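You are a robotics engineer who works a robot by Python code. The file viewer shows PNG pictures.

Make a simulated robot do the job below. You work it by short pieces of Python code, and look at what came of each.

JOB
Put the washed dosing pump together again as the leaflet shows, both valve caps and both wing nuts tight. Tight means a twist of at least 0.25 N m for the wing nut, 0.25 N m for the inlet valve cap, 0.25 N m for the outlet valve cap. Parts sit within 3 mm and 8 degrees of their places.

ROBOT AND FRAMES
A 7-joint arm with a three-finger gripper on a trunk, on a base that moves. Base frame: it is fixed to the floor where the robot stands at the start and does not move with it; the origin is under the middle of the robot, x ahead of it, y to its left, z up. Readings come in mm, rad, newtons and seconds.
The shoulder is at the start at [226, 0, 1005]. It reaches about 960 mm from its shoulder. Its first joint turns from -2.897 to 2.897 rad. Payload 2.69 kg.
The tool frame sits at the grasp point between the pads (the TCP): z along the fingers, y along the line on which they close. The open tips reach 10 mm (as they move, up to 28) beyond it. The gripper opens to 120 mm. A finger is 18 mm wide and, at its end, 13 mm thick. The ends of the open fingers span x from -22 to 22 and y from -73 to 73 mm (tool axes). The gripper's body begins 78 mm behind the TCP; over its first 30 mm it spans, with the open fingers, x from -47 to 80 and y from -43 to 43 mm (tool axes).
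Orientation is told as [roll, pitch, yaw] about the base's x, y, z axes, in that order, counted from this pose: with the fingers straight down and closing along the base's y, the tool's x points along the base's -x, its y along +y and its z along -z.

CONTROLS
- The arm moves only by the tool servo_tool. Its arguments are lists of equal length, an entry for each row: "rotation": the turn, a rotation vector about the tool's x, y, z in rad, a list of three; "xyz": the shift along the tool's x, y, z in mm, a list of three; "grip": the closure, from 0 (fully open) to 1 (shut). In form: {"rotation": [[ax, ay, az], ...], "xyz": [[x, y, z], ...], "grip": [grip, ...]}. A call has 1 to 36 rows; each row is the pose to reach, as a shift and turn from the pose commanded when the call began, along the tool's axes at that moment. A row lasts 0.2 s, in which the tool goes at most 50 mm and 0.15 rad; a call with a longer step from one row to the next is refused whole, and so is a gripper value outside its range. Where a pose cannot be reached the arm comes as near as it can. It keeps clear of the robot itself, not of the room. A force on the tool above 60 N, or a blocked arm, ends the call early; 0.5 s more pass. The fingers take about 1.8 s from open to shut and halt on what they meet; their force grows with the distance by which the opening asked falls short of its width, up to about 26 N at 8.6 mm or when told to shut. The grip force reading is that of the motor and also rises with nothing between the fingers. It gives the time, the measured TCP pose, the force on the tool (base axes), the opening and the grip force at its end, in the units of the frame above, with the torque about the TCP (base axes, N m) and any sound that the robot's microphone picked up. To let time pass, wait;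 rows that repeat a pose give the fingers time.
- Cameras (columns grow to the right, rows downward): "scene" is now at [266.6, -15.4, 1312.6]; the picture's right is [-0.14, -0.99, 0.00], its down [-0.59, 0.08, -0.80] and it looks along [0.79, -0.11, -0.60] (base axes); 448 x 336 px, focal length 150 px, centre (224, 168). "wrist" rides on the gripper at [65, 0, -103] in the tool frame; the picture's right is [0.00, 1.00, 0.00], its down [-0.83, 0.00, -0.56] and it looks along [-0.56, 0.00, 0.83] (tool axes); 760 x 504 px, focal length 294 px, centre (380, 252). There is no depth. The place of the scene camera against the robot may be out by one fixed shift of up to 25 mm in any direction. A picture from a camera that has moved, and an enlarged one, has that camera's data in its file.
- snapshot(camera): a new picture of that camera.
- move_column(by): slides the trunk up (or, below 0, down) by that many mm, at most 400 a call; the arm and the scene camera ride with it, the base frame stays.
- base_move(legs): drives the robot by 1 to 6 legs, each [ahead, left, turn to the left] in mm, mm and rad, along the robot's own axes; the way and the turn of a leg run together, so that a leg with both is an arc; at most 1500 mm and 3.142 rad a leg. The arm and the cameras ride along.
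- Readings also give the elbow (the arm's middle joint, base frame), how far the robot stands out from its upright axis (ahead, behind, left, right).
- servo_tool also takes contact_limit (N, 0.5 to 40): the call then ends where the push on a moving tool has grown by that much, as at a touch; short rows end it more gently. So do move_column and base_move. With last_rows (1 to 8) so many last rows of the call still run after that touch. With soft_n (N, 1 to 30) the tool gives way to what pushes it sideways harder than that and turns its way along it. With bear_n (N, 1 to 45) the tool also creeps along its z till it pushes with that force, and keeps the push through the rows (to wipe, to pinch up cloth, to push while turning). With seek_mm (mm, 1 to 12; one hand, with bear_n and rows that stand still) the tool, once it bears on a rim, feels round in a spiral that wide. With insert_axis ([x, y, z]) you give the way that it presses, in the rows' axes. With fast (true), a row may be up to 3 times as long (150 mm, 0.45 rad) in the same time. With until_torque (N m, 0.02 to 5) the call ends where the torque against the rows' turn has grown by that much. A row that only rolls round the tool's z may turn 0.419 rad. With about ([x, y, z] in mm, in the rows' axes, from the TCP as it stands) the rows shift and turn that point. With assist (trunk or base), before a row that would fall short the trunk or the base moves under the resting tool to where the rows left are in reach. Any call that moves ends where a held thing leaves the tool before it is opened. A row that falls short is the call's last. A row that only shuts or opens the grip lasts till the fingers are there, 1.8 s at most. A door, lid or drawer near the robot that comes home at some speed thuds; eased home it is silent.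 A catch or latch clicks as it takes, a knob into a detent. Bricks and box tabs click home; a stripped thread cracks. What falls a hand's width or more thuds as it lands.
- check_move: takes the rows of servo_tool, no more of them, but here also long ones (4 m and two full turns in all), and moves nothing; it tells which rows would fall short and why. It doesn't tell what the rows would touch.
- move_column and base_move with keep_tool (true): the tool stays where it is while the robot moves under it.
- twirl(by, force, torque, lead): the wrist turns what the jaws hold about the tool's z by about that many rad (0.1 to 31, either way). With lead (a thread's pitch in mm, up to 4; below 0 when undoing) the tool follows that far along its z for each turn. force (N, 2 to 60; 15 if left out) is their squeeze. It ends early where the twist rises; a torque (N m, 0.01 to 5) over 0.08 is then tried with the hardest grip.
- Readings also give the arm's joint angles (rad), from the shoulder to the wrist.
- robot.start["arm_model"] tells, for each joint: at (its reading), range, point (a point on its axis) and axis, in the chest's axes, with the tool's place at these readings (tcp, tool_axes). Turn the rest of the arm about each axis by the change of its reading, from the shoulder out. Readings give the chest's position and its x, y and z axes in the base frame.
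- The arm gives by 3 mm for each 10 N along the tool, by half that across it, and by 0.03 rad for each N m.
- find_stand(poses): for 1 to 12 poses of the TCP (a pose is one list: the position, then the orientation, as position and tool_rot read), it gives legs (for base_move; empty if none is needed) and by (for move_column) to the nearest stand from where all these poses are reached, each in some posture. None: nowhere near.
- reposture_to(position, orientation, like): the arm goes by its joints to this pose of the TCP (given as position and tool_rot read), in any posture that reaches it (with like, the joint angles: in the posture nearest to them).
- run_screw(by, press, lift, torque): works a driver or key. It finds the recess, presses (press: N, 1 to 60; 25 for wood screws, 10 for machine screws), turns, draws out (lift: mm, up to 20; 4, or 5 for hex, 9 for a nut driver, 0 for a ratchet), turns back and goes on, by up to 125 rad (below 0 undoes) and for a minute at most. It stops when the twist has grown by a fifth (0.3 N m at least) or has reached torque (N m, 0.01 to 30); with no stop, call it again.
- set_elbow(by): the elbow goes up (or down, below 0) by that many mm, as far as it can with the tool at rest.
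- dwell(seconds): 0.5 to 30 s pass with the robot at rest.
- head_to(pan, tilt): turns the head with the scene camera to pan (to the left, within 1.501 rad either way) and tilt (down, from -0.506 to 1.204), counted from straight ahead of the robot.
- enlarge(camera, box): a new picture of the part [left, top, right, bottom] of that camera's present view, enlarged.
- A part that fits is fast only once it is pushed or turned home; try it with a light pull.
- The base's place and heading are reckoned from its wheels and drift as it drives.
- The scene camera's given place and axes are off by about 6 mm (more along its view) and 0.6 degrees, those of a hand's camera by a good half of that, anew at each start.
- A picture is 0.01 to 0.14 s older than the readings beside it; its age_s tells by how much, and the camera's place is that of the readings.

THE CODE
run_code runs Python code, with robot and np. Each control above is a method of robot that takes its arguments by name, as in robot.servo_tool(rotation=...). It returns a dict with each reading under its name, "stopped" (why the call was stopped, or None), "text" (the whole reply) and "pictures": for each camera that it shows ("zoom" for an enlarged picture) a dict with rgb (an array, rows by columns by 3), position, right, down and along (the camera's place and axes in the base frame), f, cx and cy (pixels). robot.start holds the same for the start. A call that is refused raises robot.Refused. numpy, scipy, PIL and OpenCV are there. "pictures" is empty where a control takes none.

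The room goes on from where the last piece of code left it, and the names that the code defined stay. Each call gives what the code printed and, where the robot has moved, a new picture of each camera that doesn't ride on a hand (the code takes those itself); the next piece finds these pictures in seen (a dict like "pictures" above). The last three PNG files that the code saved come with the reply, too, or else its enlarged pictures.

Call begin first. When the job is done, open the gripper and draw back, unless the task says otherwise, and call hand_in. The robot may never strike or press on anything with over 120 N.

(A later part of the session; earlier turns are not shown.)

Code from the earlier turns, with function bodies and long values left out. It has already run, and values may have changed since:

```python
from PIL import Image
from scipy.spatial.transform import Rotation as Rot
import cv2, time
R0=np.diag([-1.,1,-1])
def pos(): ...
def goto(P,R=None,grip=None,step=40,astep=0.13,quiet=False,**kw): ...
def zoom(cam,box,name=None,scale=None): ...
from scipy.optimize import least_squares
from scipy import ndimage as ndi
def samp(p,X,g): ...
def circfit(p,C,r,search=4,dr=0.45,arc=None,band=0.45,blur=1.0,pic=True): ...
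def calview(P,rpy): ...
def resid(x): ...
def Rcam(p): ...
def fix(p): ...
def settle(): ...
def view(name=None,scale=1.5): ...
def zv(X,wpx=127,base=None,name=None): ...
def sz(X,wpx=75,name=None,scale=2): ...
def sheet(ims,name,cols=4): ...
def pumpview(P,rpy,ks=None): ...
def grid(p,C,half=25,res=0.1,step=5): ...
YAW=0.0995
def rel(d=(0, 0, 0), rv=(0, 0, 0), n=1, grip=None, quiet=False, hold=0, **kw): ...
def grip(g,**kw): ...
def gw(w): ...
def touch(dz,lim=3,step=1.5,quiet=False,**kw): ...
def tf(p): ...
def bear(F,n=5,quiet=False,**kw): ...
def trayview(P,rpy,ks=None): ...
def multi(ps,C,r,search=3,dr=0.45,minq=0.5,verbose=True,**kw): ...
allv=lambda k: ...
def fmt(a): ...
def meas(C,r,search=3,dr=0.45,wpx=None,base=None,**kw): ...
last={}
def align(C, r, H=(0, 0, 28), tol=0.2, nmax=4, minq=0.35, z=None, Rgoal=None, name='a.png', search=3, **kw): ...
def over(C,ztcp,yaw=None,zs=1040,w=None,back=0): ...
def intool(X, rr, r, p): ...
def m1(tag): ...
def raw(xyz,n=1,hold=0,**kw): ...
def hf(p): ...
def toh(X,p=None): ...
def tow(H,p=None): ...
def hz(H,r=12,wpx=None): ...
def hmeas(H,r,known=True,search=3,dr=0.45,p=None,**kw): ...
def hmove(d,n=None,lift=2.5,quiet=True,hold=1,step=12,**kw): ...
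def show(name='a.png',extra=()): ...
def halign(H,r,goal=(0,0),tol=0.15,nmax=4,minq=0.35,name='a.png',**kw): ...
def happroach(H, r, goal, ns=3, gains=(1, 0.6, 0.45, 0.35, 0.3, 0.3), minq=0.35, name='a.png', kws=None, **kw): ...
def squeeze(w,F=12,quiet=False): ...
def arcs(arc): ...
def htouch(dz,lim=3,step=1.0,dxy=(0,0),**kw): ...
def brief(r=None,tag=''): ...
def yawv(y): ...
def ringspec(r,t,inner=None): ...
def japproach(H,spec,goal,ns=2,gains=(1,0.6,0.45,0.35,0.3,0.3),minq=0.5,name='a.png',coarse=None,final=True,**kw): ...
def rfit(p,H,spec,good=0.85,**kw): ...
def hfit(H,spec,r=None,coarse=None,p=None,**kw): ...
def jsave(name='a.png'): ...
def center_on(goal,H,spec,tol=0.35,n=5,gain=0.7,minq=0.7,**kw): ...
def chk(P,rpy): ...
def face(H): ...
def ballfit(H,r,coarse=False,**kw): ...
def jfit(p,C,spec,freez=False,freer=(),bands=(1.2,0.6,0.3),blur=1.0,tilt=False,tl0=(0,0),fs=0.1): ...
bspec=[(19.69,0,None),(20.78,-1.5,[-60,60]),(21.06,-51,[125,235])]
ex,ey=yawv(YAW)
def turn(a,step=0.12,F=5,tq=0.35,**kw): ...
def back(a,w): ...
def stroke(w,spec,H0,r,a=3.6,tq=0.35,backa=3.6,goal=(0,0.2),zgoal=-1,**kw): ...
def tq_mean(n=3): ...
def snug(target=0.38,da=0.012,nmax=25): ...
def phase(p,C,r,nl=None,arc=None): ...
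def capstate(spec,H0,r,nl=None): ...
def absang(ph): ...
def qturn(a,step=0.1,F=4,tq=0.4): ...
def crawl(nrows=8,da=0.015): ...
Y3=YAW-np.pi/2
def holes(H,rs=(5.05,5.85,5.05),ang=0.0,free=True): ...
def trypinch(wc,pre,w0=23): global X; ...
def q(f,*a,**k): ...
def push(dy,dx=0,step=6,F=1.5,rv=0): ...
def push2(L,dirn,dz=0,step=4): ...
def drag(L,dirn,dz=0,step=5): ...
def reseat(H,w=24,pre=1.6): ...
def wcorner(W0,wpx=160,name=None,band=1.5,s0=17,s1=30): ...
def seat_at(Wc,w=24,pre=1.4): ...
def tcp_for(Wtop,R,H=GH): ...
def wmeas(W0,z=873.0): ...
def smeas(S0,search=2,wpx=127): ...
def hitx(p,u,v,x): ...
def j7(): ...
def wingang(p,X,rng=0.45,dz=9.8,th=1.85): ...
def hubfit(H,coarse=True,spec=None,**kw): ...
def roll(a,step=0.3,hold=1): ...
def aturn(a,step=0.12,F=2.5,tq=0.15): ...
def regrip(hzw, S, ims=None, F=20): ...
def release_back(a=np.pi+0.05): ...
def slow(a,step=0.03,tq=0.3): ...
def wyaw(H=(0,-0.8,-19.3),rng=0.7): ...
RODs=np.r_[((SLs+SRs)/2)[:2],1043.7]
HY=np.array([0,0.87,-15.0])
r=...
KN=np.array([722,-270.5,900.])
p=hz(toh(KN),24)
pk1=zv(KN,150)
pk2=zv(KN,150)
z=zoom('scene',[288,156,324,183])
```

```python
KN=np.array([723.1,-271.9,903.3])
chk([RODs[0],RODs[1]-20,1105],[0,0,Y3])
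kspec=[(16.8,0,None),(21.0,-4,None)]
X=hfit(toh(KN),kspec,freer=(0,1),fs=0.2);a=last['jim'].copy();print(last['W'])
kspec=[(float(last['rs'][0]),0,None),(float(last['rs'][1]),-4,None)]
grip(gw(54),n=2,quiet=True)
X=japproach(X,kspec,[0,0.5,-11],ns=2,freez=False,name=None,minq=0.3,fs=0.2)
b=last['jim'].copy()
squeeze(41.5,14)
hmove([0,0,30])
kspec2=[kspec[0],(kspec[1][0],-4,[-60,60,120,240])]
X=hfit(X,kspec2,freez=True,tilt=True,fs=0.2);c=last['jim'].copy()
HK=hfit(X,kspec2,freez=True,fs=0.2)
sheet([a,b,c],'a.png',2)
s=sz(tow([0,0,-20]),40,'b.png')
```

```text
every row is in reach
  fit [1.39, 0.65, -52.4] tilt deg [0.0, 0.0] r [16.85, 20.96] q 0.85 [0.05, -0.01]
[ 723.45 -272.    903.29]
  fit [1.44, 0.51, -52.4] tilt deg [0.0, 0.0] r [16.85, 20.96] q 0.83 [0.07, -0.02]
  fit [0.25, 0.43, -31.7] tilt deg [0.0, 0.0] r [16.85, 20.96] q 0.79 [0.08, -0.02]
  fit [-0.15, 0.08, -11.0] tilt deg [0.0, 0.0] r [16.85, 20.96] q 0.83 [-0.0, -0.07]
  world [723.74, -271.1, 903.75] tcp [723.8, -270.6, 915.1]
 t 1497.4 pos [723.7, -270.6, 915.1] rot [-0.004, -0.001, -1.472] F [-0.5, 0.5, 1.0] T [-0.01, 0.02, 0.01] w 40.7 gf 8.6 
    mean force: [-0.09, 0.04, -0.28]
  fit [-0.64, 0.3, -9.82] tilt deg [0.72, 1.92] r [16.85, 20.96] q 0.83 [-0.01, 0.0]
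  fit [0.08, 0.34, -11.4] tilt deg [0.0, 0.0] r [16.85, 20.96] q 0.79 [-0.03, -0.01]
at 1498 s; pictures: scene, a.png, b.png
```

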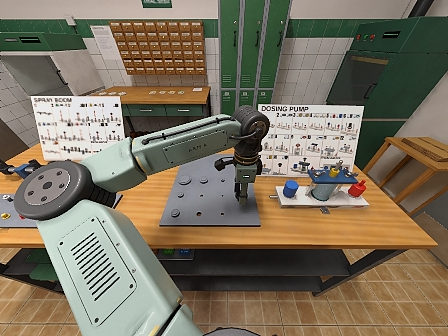

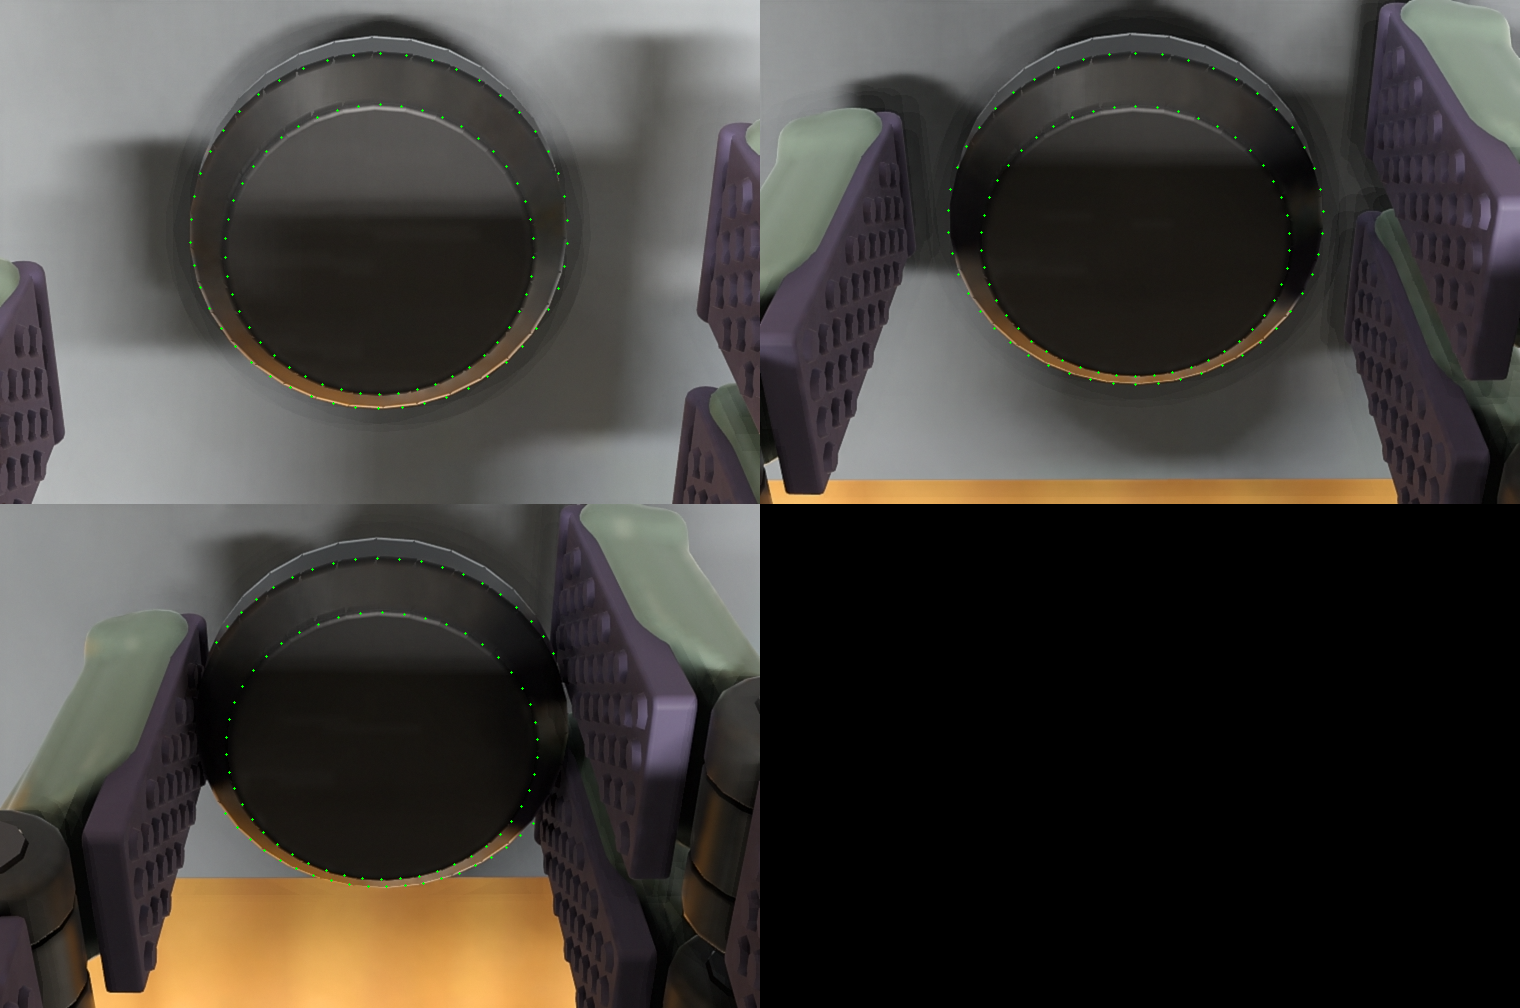

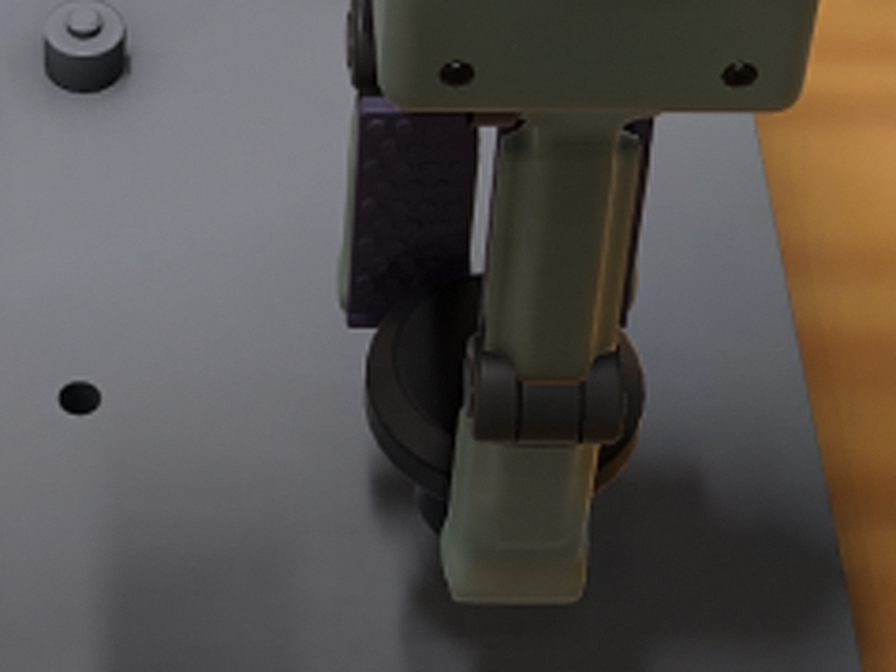

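```python
HK=np.array([0,0.34,-11.2])
RODs=np.array([791,-566.9,1044.])
goto([722,-300,1030],[0,0,Y3],quiet=True)
goto([725,-440,1102],[0,0,Y3]);
P=RODs+yawv(Y3)[0]*21
if pos()[2]>1097:
    goto([P[0],P[1],1101],[0,0,Y3],step=25);settle()
    Xr=hfit(toh(RODs),[(3.79,0,None),(5.0,-1.2,[-100,100])],coarse=(3.79,0),freer=(0,1));print(last['W']);a=last['jim'].copy()
    X=hfit(HK,kspec2,fs=0.2)
    sheet([a,last['jim']],'a.png',2)
    s=sz(RODs+[0,0,10],50,'b.png')
```

```text
t 1500.8 pos [724.2, -440.2, 1100.0] rot [0.004, 0.002, -1.472] F [0.8, 0.6, 0.6] T [0.01, 0.02, 0.0] w 40.7 gf 8.5 
 t 1502.8 pos [795.1, -587.6, 1101.3] rot [0.002, -0.002, -1.464] F [-0.6, 0.2, 0.4] T [-0.03, 0.01, -0.02] w 40.7 gf 8.1 
  fit [-20.95, -1.21, -56.96] tilt deg [0.0, 0.0] r [3.77, 4.99] q 0.84 [0.0, 0.0]
[ 791.4  -567.23 1043.79]
  fit [-0.09, 0.24, -11.2] tilt deg [0.0, 0.0] r [16.85, 20.96] q 0.85 [0.09, -0.08]
at 1503 s; pictures: scene, a.png, b.png
```

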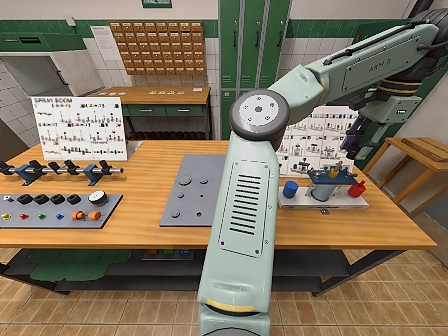

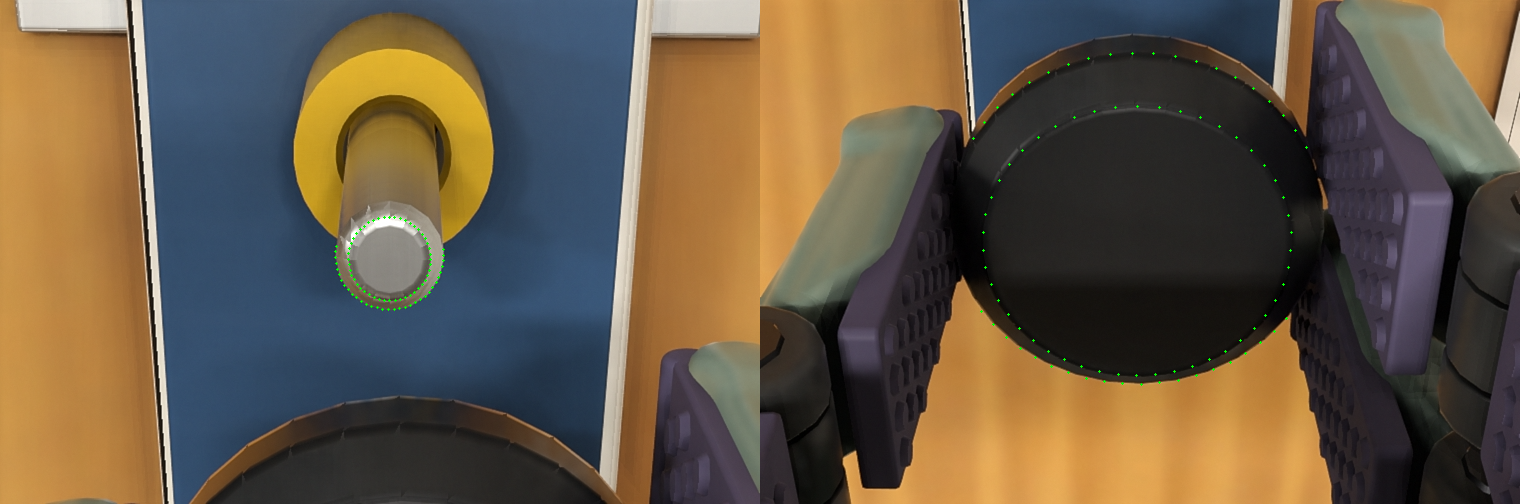

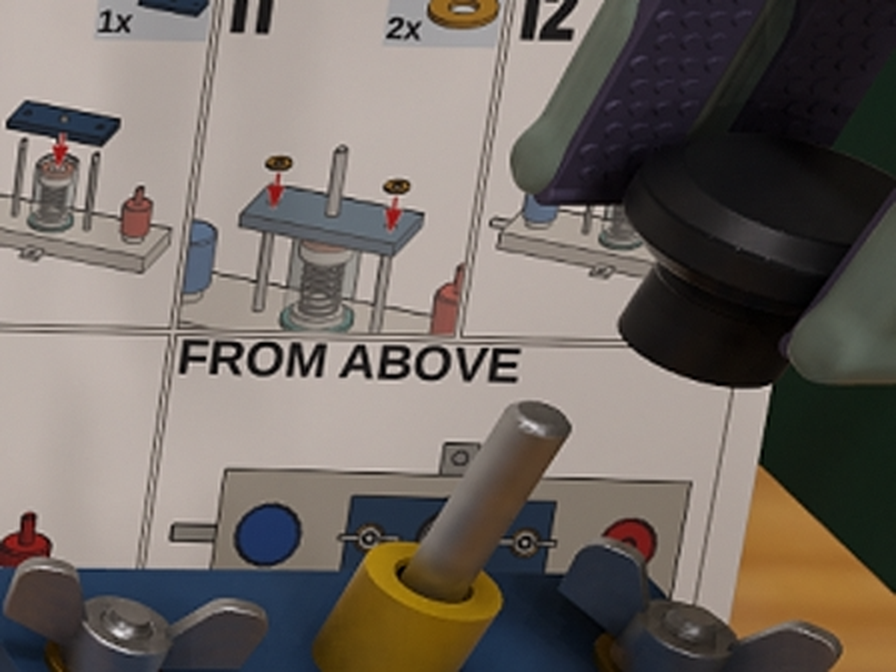

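```python
p=hz(Xr+[0,0,-20],14)
Xb=hfit(np.r_[Xr[:2],Xr[2]-39.5],[(10.98,0,[60,300])],p=p,coarse=(10.98,0),freer=(0,));offb=Xb-Xr;print(offb)
goal=np.array([-0.05,0.3,-46.5])
d=Xr-goal
hmove([d[0],d[1],d[2]+6],lift=0)
hmove([0,0,-6],lift=0,quiet=False)
for i in range(3):
    Xb2=hfit(goal+offb,[(10.98,0,[115,245])],p=hz([0,0,-60],14),coarse=None);e=Xb2-offb-goal;print(e)
    if np.hypot(*e[:2])<0.5: break
    hmove([e[0]*0.8,e[1]*0.8,0])
Image.fromarray(last['jim']).save('a.png')
s=sz(RODs,50,'b.png')
r=htouch(22,2.0,step=0.8)
settle();brief()
s=sz(RODs,50,'c.png')
```

```text
fit [-21.03, -1.0, -96.46] tilt deg [0.0, 0.0] r [11.04] q 0.95 [0.0]
[ -0.08   0.21 -39.5 ]
 t 1504.5 pos [791.4, -567.0, 1090.3] rot [0.0, -0.002, -1.466] F [0.0, -0.8, -1.0] T [-0.01, -0.01, 0.0] w 40.7 gf 8.0 
  fit [-0.33, 0.02, -86.0] tilt deg [0.0, 0.0] r [10.98] q 0.98 [0.0]
[-0.2  -0.49  0.  ]
  fit [-0.12, 0.21, -86.0] tilt deg [0.0, 0.0] r [10.98] q 1.0 [0.0]
[ 0.01 -0.29  0.  ]
 t 1510.1 pos [790.1, -567.9, 1075.7] rot [0.0, -0.002, -1.464] F [-0.1, -0.4, 0.8] T [-0.03, 0.0, 0.0] w 40.7 gf 8.1 STOP:stopped in row 21: the force on the tool changed by as much as was asked
    heard: snap
 t 1510.6 pos [790.1, -567.8, 1075.7] rot [0.0, -0.002, -1.464] F [0.9, -0.3, 2.0] T [0.01, 0.03, 0.0] w 40.7 gf 8.3 
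    mean force: [0.0, 0.18, 1.36]
at 1511 s; pictures: scene, a.png, b.png, c.png
```

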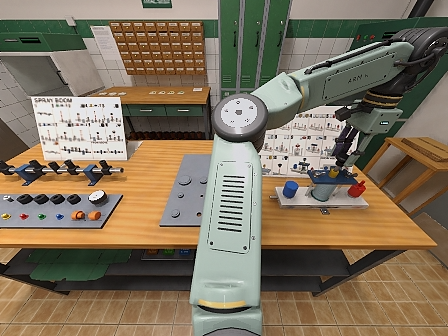

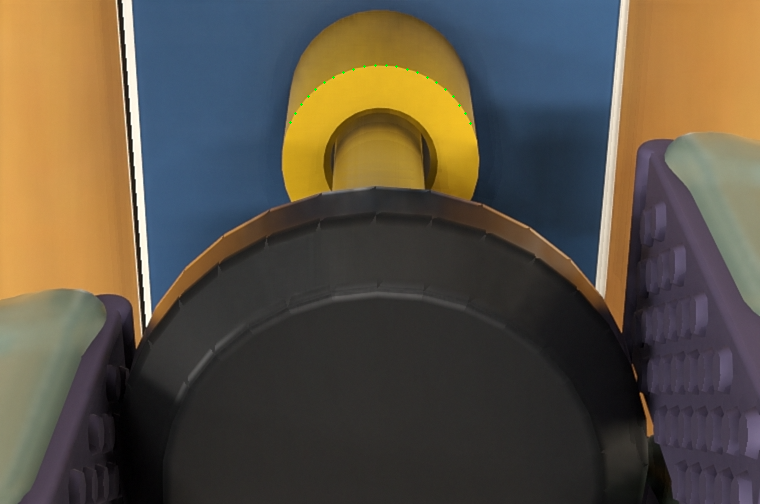

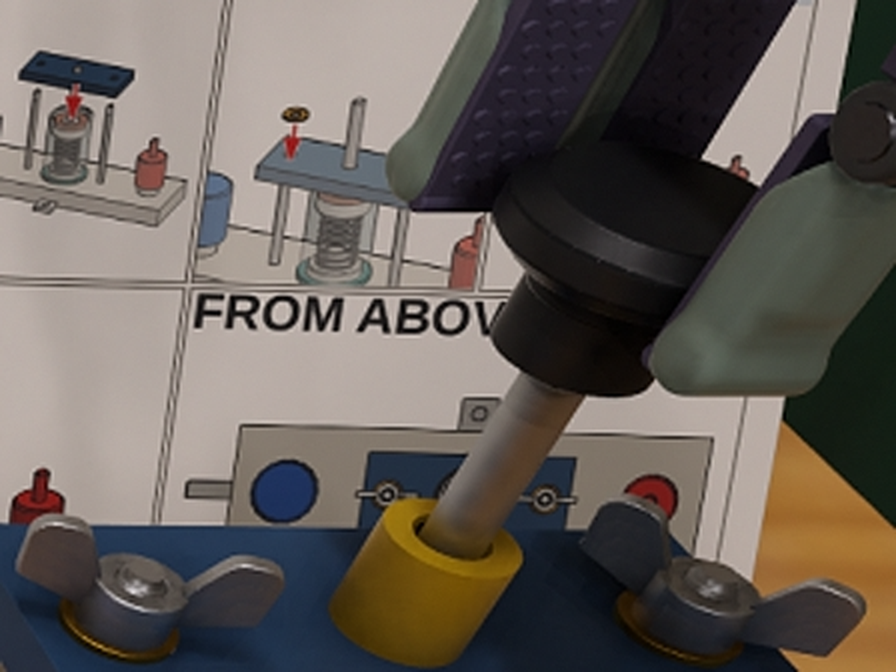

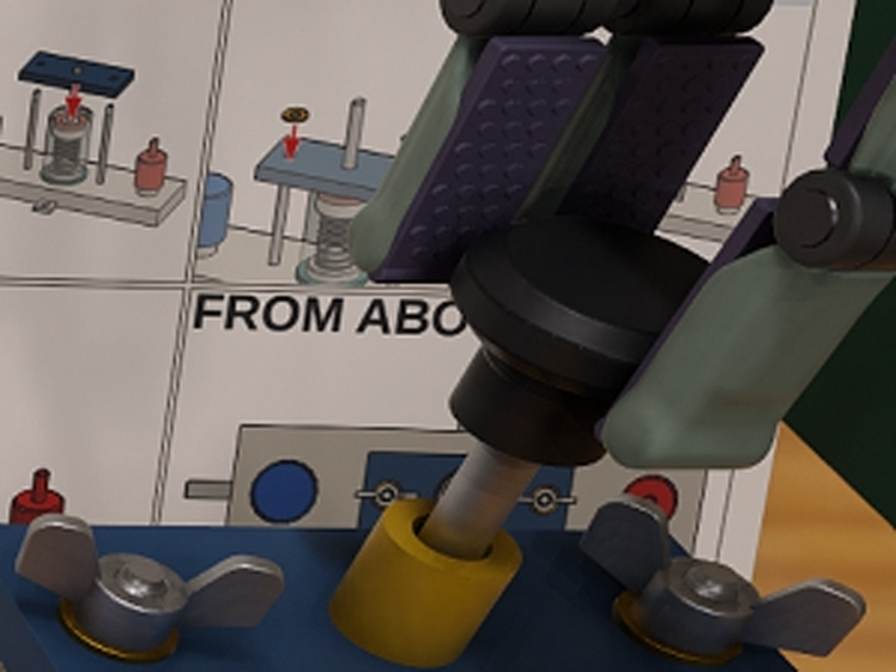

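```python
z0=pos()[2]
for i in range(3):
    r=hmove([0,0,-1.2],lift=0,hold=3,quiet=False)
    if r['wrist_force'][2]>7: break
s=sz(np.r_[RODs[:2],985],90,'a.png')
hmove([0,0,z0-pos()[2]+1],lift=0,hold=3,quiet=False)
for i in range(6):
    r=hmove([0,0,1.2],lift=0,hold=3,quiet=False)
    if r['wrist_force'][2]<-2.5: break
s=sz(np.r_[RODs[:2],985],90,'b.png')
```

```text
t 1511.5 pos [790.0, -567.8, 1075.7] rot [0.0, -0.002, -1.466] F [-0.5, -0.4, 2.2] T [0.0, 0.06, 0.0] w 40.7 gf 8.0 
    mean force: [-0.05, 0.17, 2.54]
 t 1512.4 pos [789.7, -567.7, 1075.7] rot [0.002, -0.003, -1.466] F [1.2, 0.3, 7.3] T [0.02, 0.04, -0.02] w 40.7 gf 7.9 
    mean force: [0.71, -0.08, 6.86]
 t 1513.3 pos [789.6, -567.7, 1075.7] rot [0.002, -0.003, -1.466] F [0.4, 0.1, 4.8] T [-0.04, -0.02, 0.0] w 40.7 gf 8.0 
    mean force: [0.56, 0.07, 4.2]
 t 1514.2 pos [789.6, -567.7, 1075.7] rot [0.002, -0.003, -1.466] F [1.1, 0.0, 3.6] T [-0.06, -0.06, -0.02] w 40.7 gf 7.8 
    mean force: [0.17, 0.07, 2.39]
 t 1515.1 pos [789.8, -568.1, 1075.7] rot [0.0, -0.002, -1.464] F [0.3, -0.3, 0.7] T [0.0, -0.04, 0.0] w 40.7 gf 8.2 
    mean force: [0.03, -0.45, 0.32]
 t 1516.0 pos [790.2, -567.6, 1076.5] rot [0.0, -0.002, -1.466] F [0.5, 0.2, -0.2] T [-0.01, -0.02, -0.01] w 40.7 gf 8.4 
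    mean force: [-0.47, 0.01, -0.96]
 t 1516.9 pos [789.7, -567.4, 1078.4] rot [0.0, -0.002, -1.466] F [0.0, 0.8, -1.3] T [-0.03, 0.05, -0.01] w 40.7 gf 8.1 
    mean force: [0.07, -0.37, -1.31]
 t 1517.8 pos [791.1, -567.7, 1079.3] rot [0.0, -0.002, -1.466] F [0.8, -0.3, -0.8] T [0.0, 0.03, -0.01] w 40.7 gf 8.4 
    mean force: [0.04, -0.02, -1.19]
 t 1518.7 pos [791.0, -567.7, 1080.4] rot [0.0, -0.002, -1.466] F [-0.2, 0.8, -1.6] T [0.03, 0.0, 0.03] w 40.7 gf 7.9 
    mean force: [0.06, -0.49, -1.08]
at 1519 s; pictures: scene, a.png, b.png
```

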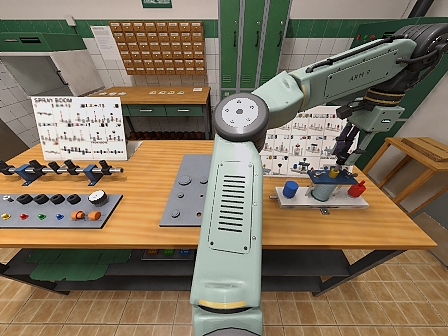

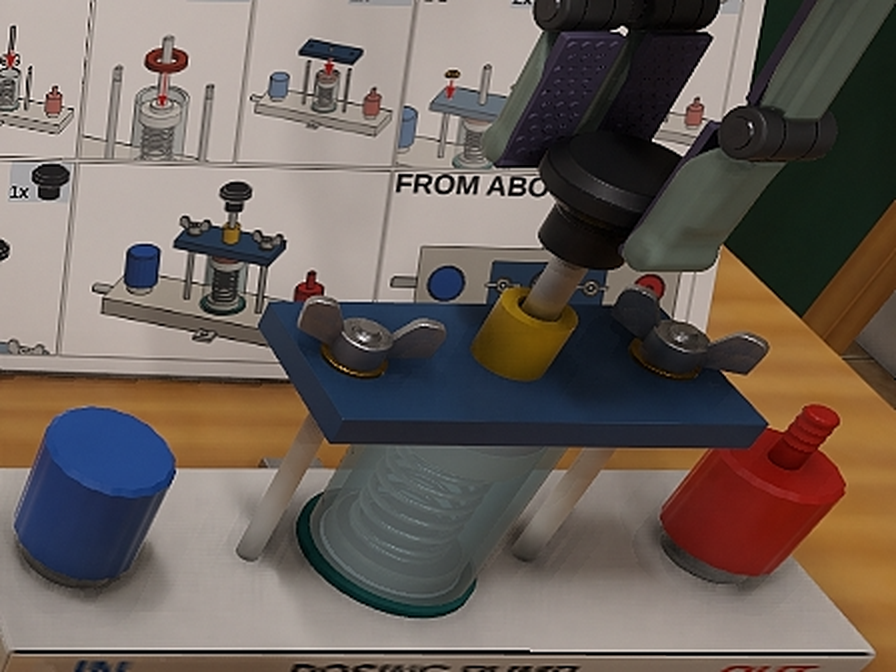

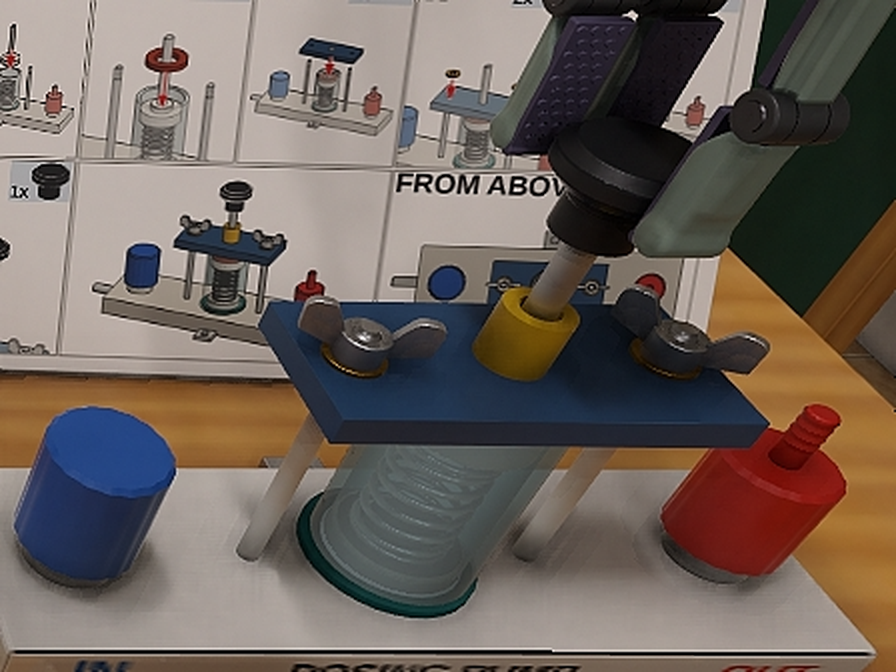

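```python
htouch(9,3.0,step=0.7)
hmove([0,0,-0.8],lift=0,hold=3,quiet=False)
grip(gw(58),n=2)
hmove([0,0,27],lift=0,step=10,quiet=False)
X=hfit(toh(np.r_[RODs[:2],1064.5]),kspec,fs=0.2,freez=True,tilt=True);print(last['W'])
Image.fromarray(last['jim']).save('a.png')
s=sz(np.r_[RODs[:2],985],90,'b.png')
```

```text
t 1521.6 pos [791.2, -567.9, 1075.3] rot [0.0, -0.002, -1.464] F [0.2, -0.5, -0.1] T [-0.03, -0.03, -0.02] w 40.7 gf 8.9 STOP:stopped in row 12: the force on the tool changed by as much as was asked
 t 1522.4 pos [791.2, -567.8, 1075.3] rot [0.0, -0.003, -1.464] F [0.1, 0.1, 1.8] T [-0.03, -0.04, 0.02] w 40.7 gf 8.2 
    mean force: [0.79, 0.21, 2.34]
 t 1523.4 pos [792.0, -567.2, 1074.1] rot [0.0, -0.003, -1.464] F [0.1, -0.2, -0.4] T [0.0, 0.03, 0.02] w 58.2 gf 0.0 
    mean force: [0.3, -0.03, 0.8]
 t 1524.4 pos [791.1, -566.7, 1102.5] rot [0.0, -0.003, -1.464] F [-0.2, 0.8, -0.4] T [-0.02, 0.0, 0.02] w 58.2 gf 0.1 
  fit [-0.33, 0.77, -35.22] tilt deg [1.08, 2.83] r [16.85, 20.96] q 0.77 [0.03, -0.08]
[ 791.73 -566.56 1067.08]
at 1524 s; pictures: scene, a.png, b.png
```

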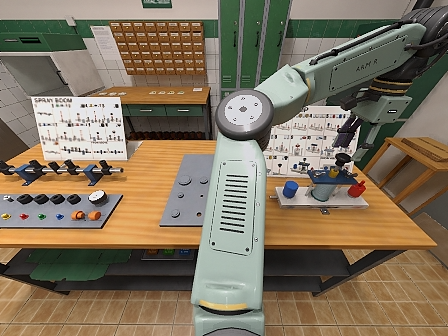

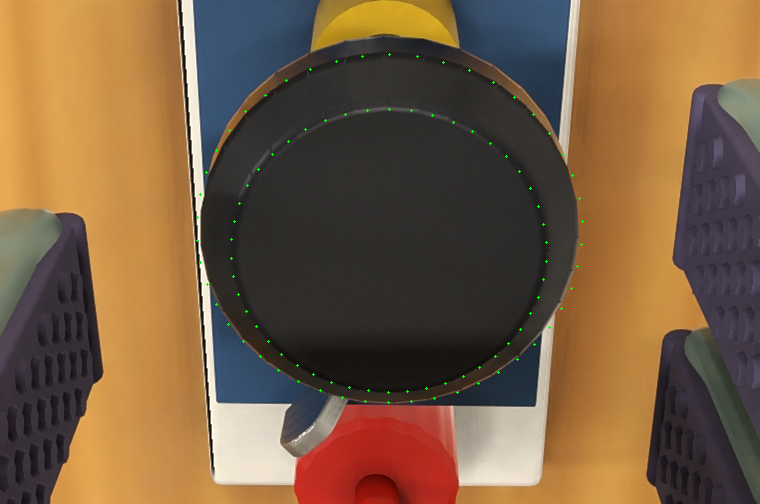

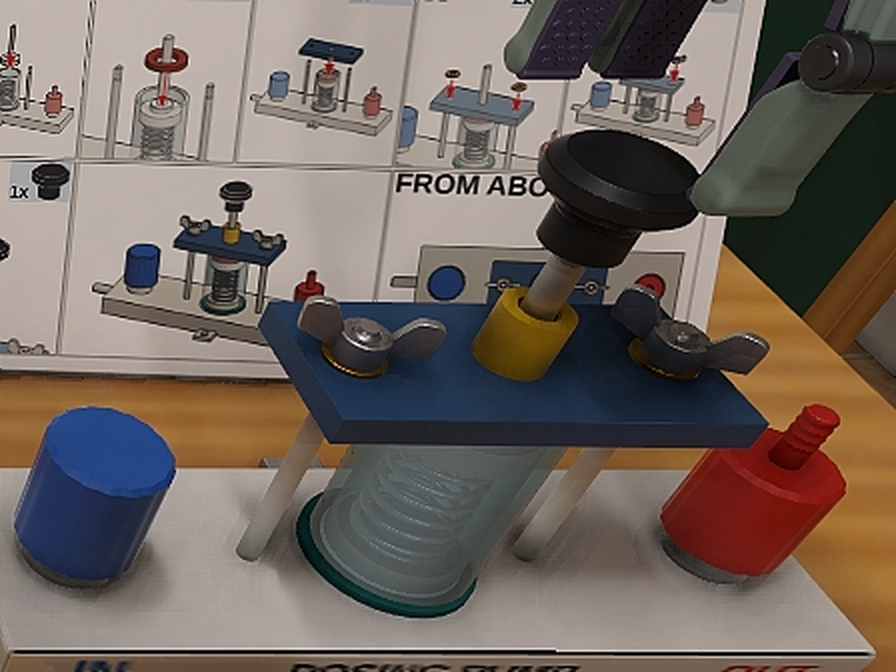

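```python
goto([775,-440,1102],[0,0,Y3],step=25,quiet=True)
goto([690,-470,1080],[0,0,YAW],quiet=True,grip=gw(120))
goto([672,-578,1040],[0,-0.3,YAW],quiet=True)
goto([672,-578,950],[0,-0.62,YAW],quiet=True);settle();brief()
view('a.png')
z=zv([790,-567,950],260);Image.fromarray(z['rgb'][::-1,::-1]).resize((1330,882),Image.LANCZOS).save('b.png')
```

```text
t 1531.4 pos [670.6, -579.2, 952.4] rot [-0.008, -0.62, 0.105] F [0.2, -1.0, 0.5] T [0.0, -0.01, -0.02] w 119.4 gf 0.0 
    mean force: [-0.23, -0.03, -0.07]
at 1531 s; pictures: scene, a.png, b.png
```

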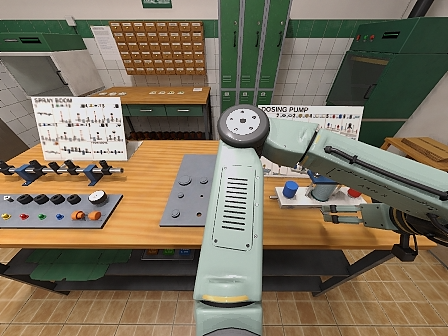

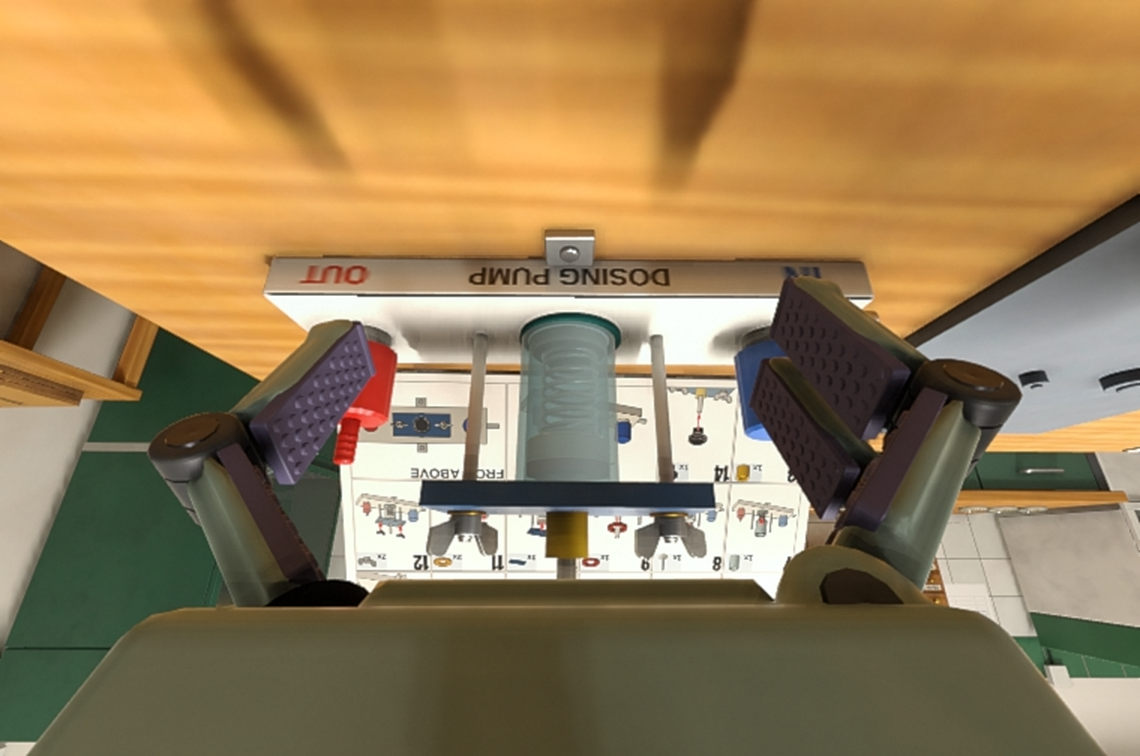

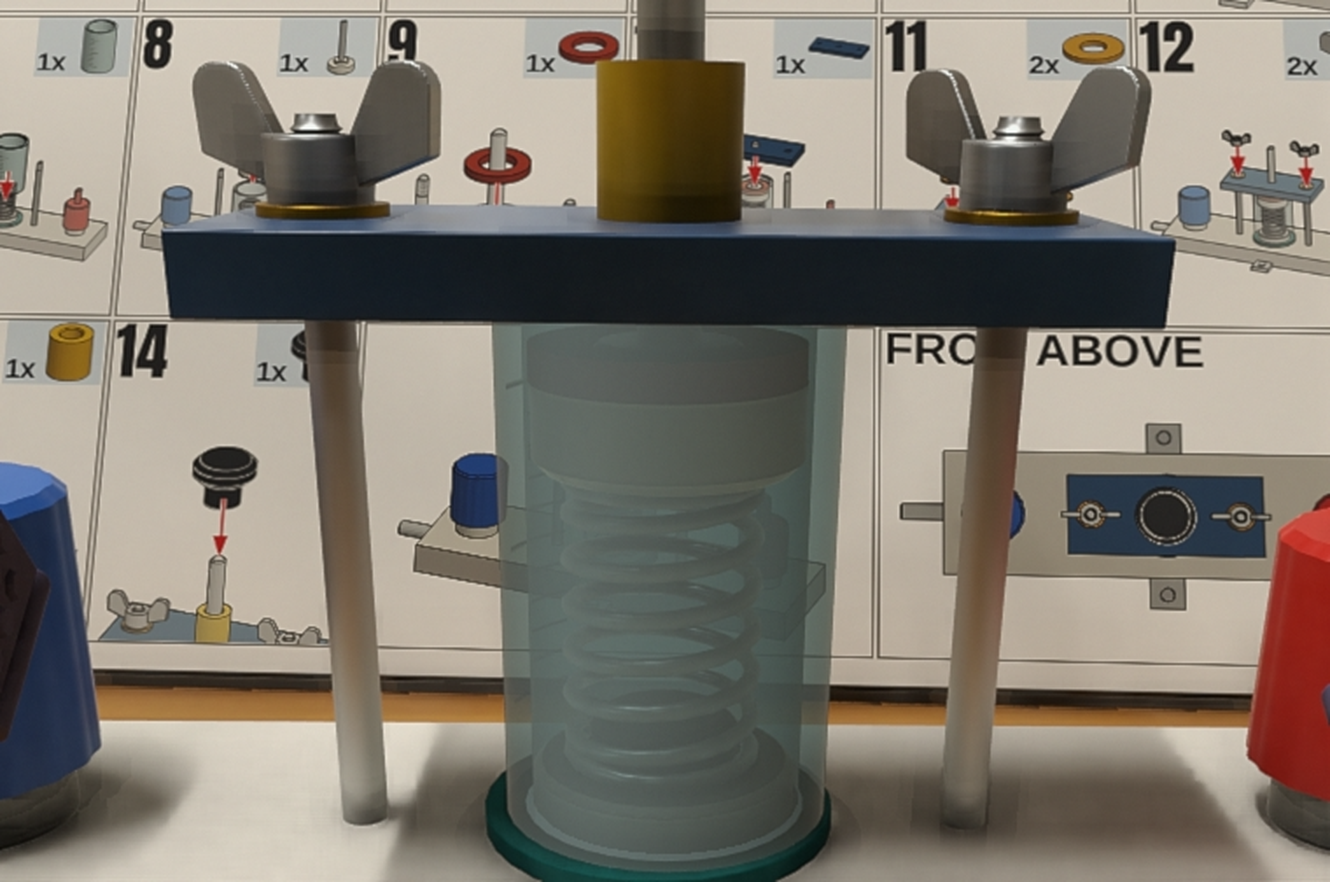

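```python
z=zv([790,-567,995],200);Image.fromarray(z['rgb'][::-1,::-1]).resize((1520,1008),Image.LANCZOS).save('c.png')
goto([672,-578,1040],[0,-0.3,YAW],quiet=True)
goto([690,-470,1060],[0,0,YAW],quiet=True,grip=gw(54))
CB=np.r_[(RODs+ey*120)[:2],941.]
goto([740,-420,1040],[0,0,Y3+0.15],quiet=True)
goto([CB[0],CB[1],1000],[0,0,Y3+0.15],step=20);settle()
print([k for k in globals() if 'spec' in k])
p=hz(toh(CB),24);Image.fromarray(p['rgb']).save('a.png')
view('b.png')
```

```text
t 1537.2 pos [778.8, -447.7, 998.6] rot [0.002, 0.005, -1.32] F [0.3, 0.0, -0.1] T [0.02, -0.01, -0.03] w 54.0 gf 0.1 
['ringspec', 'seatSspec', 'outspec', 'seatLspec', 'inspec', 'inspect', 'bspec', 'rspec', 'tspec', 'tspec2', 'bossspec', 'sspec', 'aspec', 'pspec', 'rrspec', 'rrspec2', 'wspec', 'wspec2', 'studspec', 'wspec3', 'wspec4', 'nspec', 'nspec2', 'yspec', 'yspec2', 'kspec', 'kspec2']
at 1538 s; pictures: scene, c.png, a.png, b.png
```

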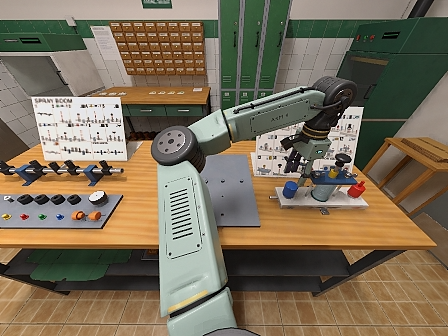

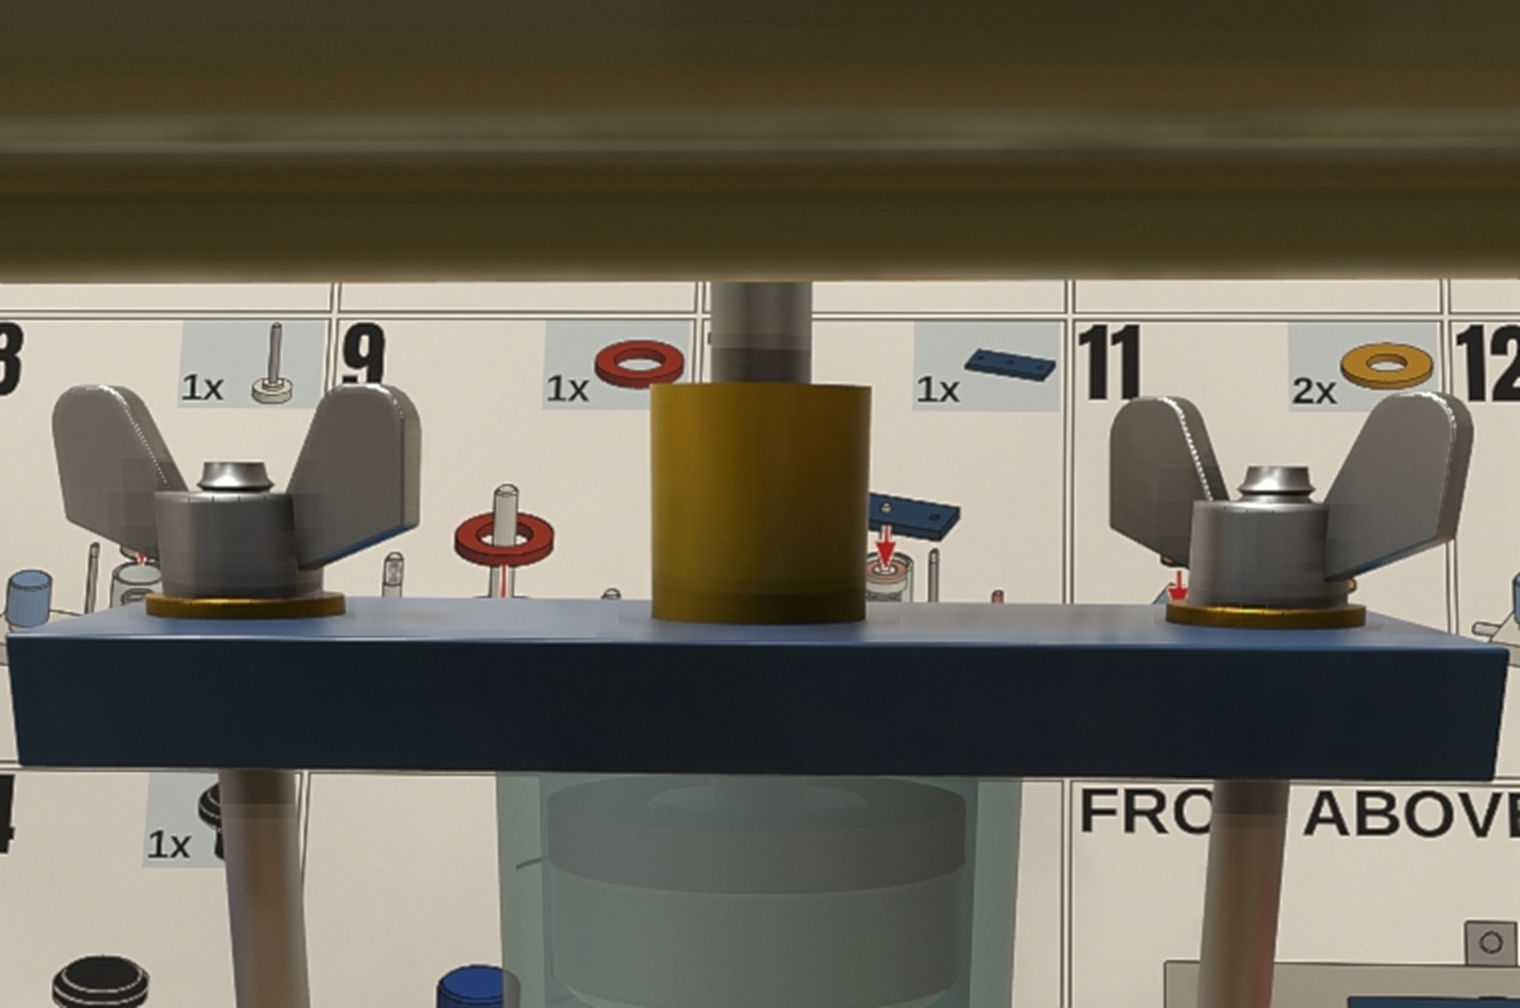

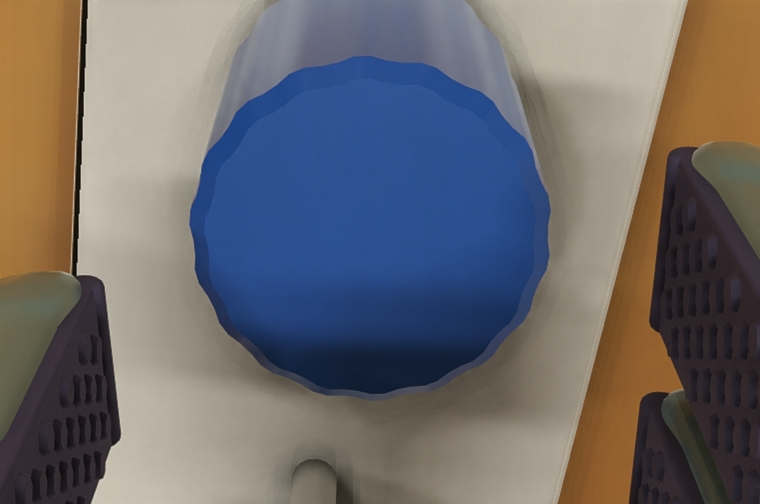

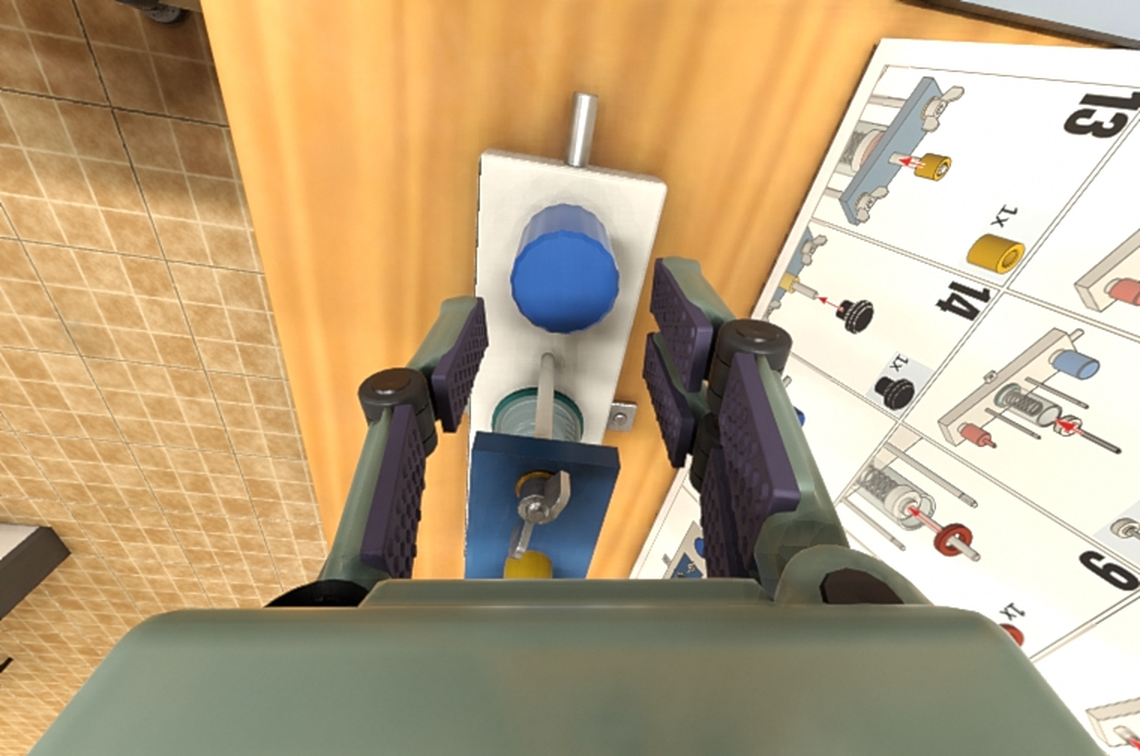

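```python
print(bspec)
def lobes(p,X,r,dz,arcs_=((-45,45),(125,235)),ns=range(12,26),verbose=False):
    g=cv2.GaussianBlur(p['rgb'].astype(np.float32),(0,0),0.8)
    th=np.radians(np.concatenate([np.arange(a,b,0.75) for a,b in arcs_]));U=np.stack([np.cos(th),np.sin(th),0*th],1)
    t=np.arange(-0.9,0.9,0.02);P=X+[0,0,dz]+U[:,None,:]*(r+t)[None,:,None]
    a,ok=samp(p,P+U[:,None,:]*0.1,g);b,_=samp(p,P-U[:,None,:]*0.1,g)
    v=ndi.gaussian_filter1d(np.linalg.norm(a-b,axis=2)*ok,2,axis=1);rr=t[np.argmax(v,1)];wt=np.minimum(v.max(1),15)
    out=[]
    for n in ns:
        A=np.stack([np.cos(n*th),np.sin(n*th),np.ones_like(th),np.cos(th),np.sin(th),np.cos(2*th),np.sin(2*th)],1)
        c=least_squares(lambda c:(A@c-rr)*wt/15,np.zeros(7),loss='cauchy',f_scale=0.08)
        out.append((c.cost,n,np.hypot(*c.x[:2]),np.arctan2(c.x[1],c.x[0])/n))
    out.sort()
    if verbose: print([np.round(o,3).tolist() for o in out[:3]])
    _,n,amp,ph=out[0];y=Rot.from_matrix(p['TR']@R0.T).as_euler('xyz')[2]
    return n,amp,(ph+y)%(2*np.pi/n)
X=hfit(toh(CB),bspec,coarse=(bspec[0][0],bspec[0][1]),fs=0.3);print(last['W']);a=last['jim'].copy()
X1=hfit(X,[(21.0,-2,None)],p=last['p'],freer=(0,),fs=0.3);rB=float(last['rs'][0])
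print(lobes(last['p'],X1,rB,-2,verbose=True))
sheet([a,last['jim']],'a.png',2)
```

```text
[(19.69, 0, None), (20.78, -1.5, [-60, 60]), (21.06, -51, [125, 235])]
  fit [0.13, -1.01, -58.1] tilt deg [0.0, 0.0] r [19.69, 20.78, 21.06] q 0.75 [0.02, -0.25, -0.11]
[ 777.75 -447.29  941.12]
  fit [0.2, -1.02, -58.1] tilt deg [0.0, 0.0] r [21.65] q 0.89 [-0.04]
[[1.161, 18.0, 0.245, 0.042], [1.221, 19.0, 0.215, -0.122], [1.282, 17.0, 0.208, -0.149]]
(18, np.float64(0.24512773766607063), np.float64(0.12011497693285111))
at 1538 s; pictures: a.png
```

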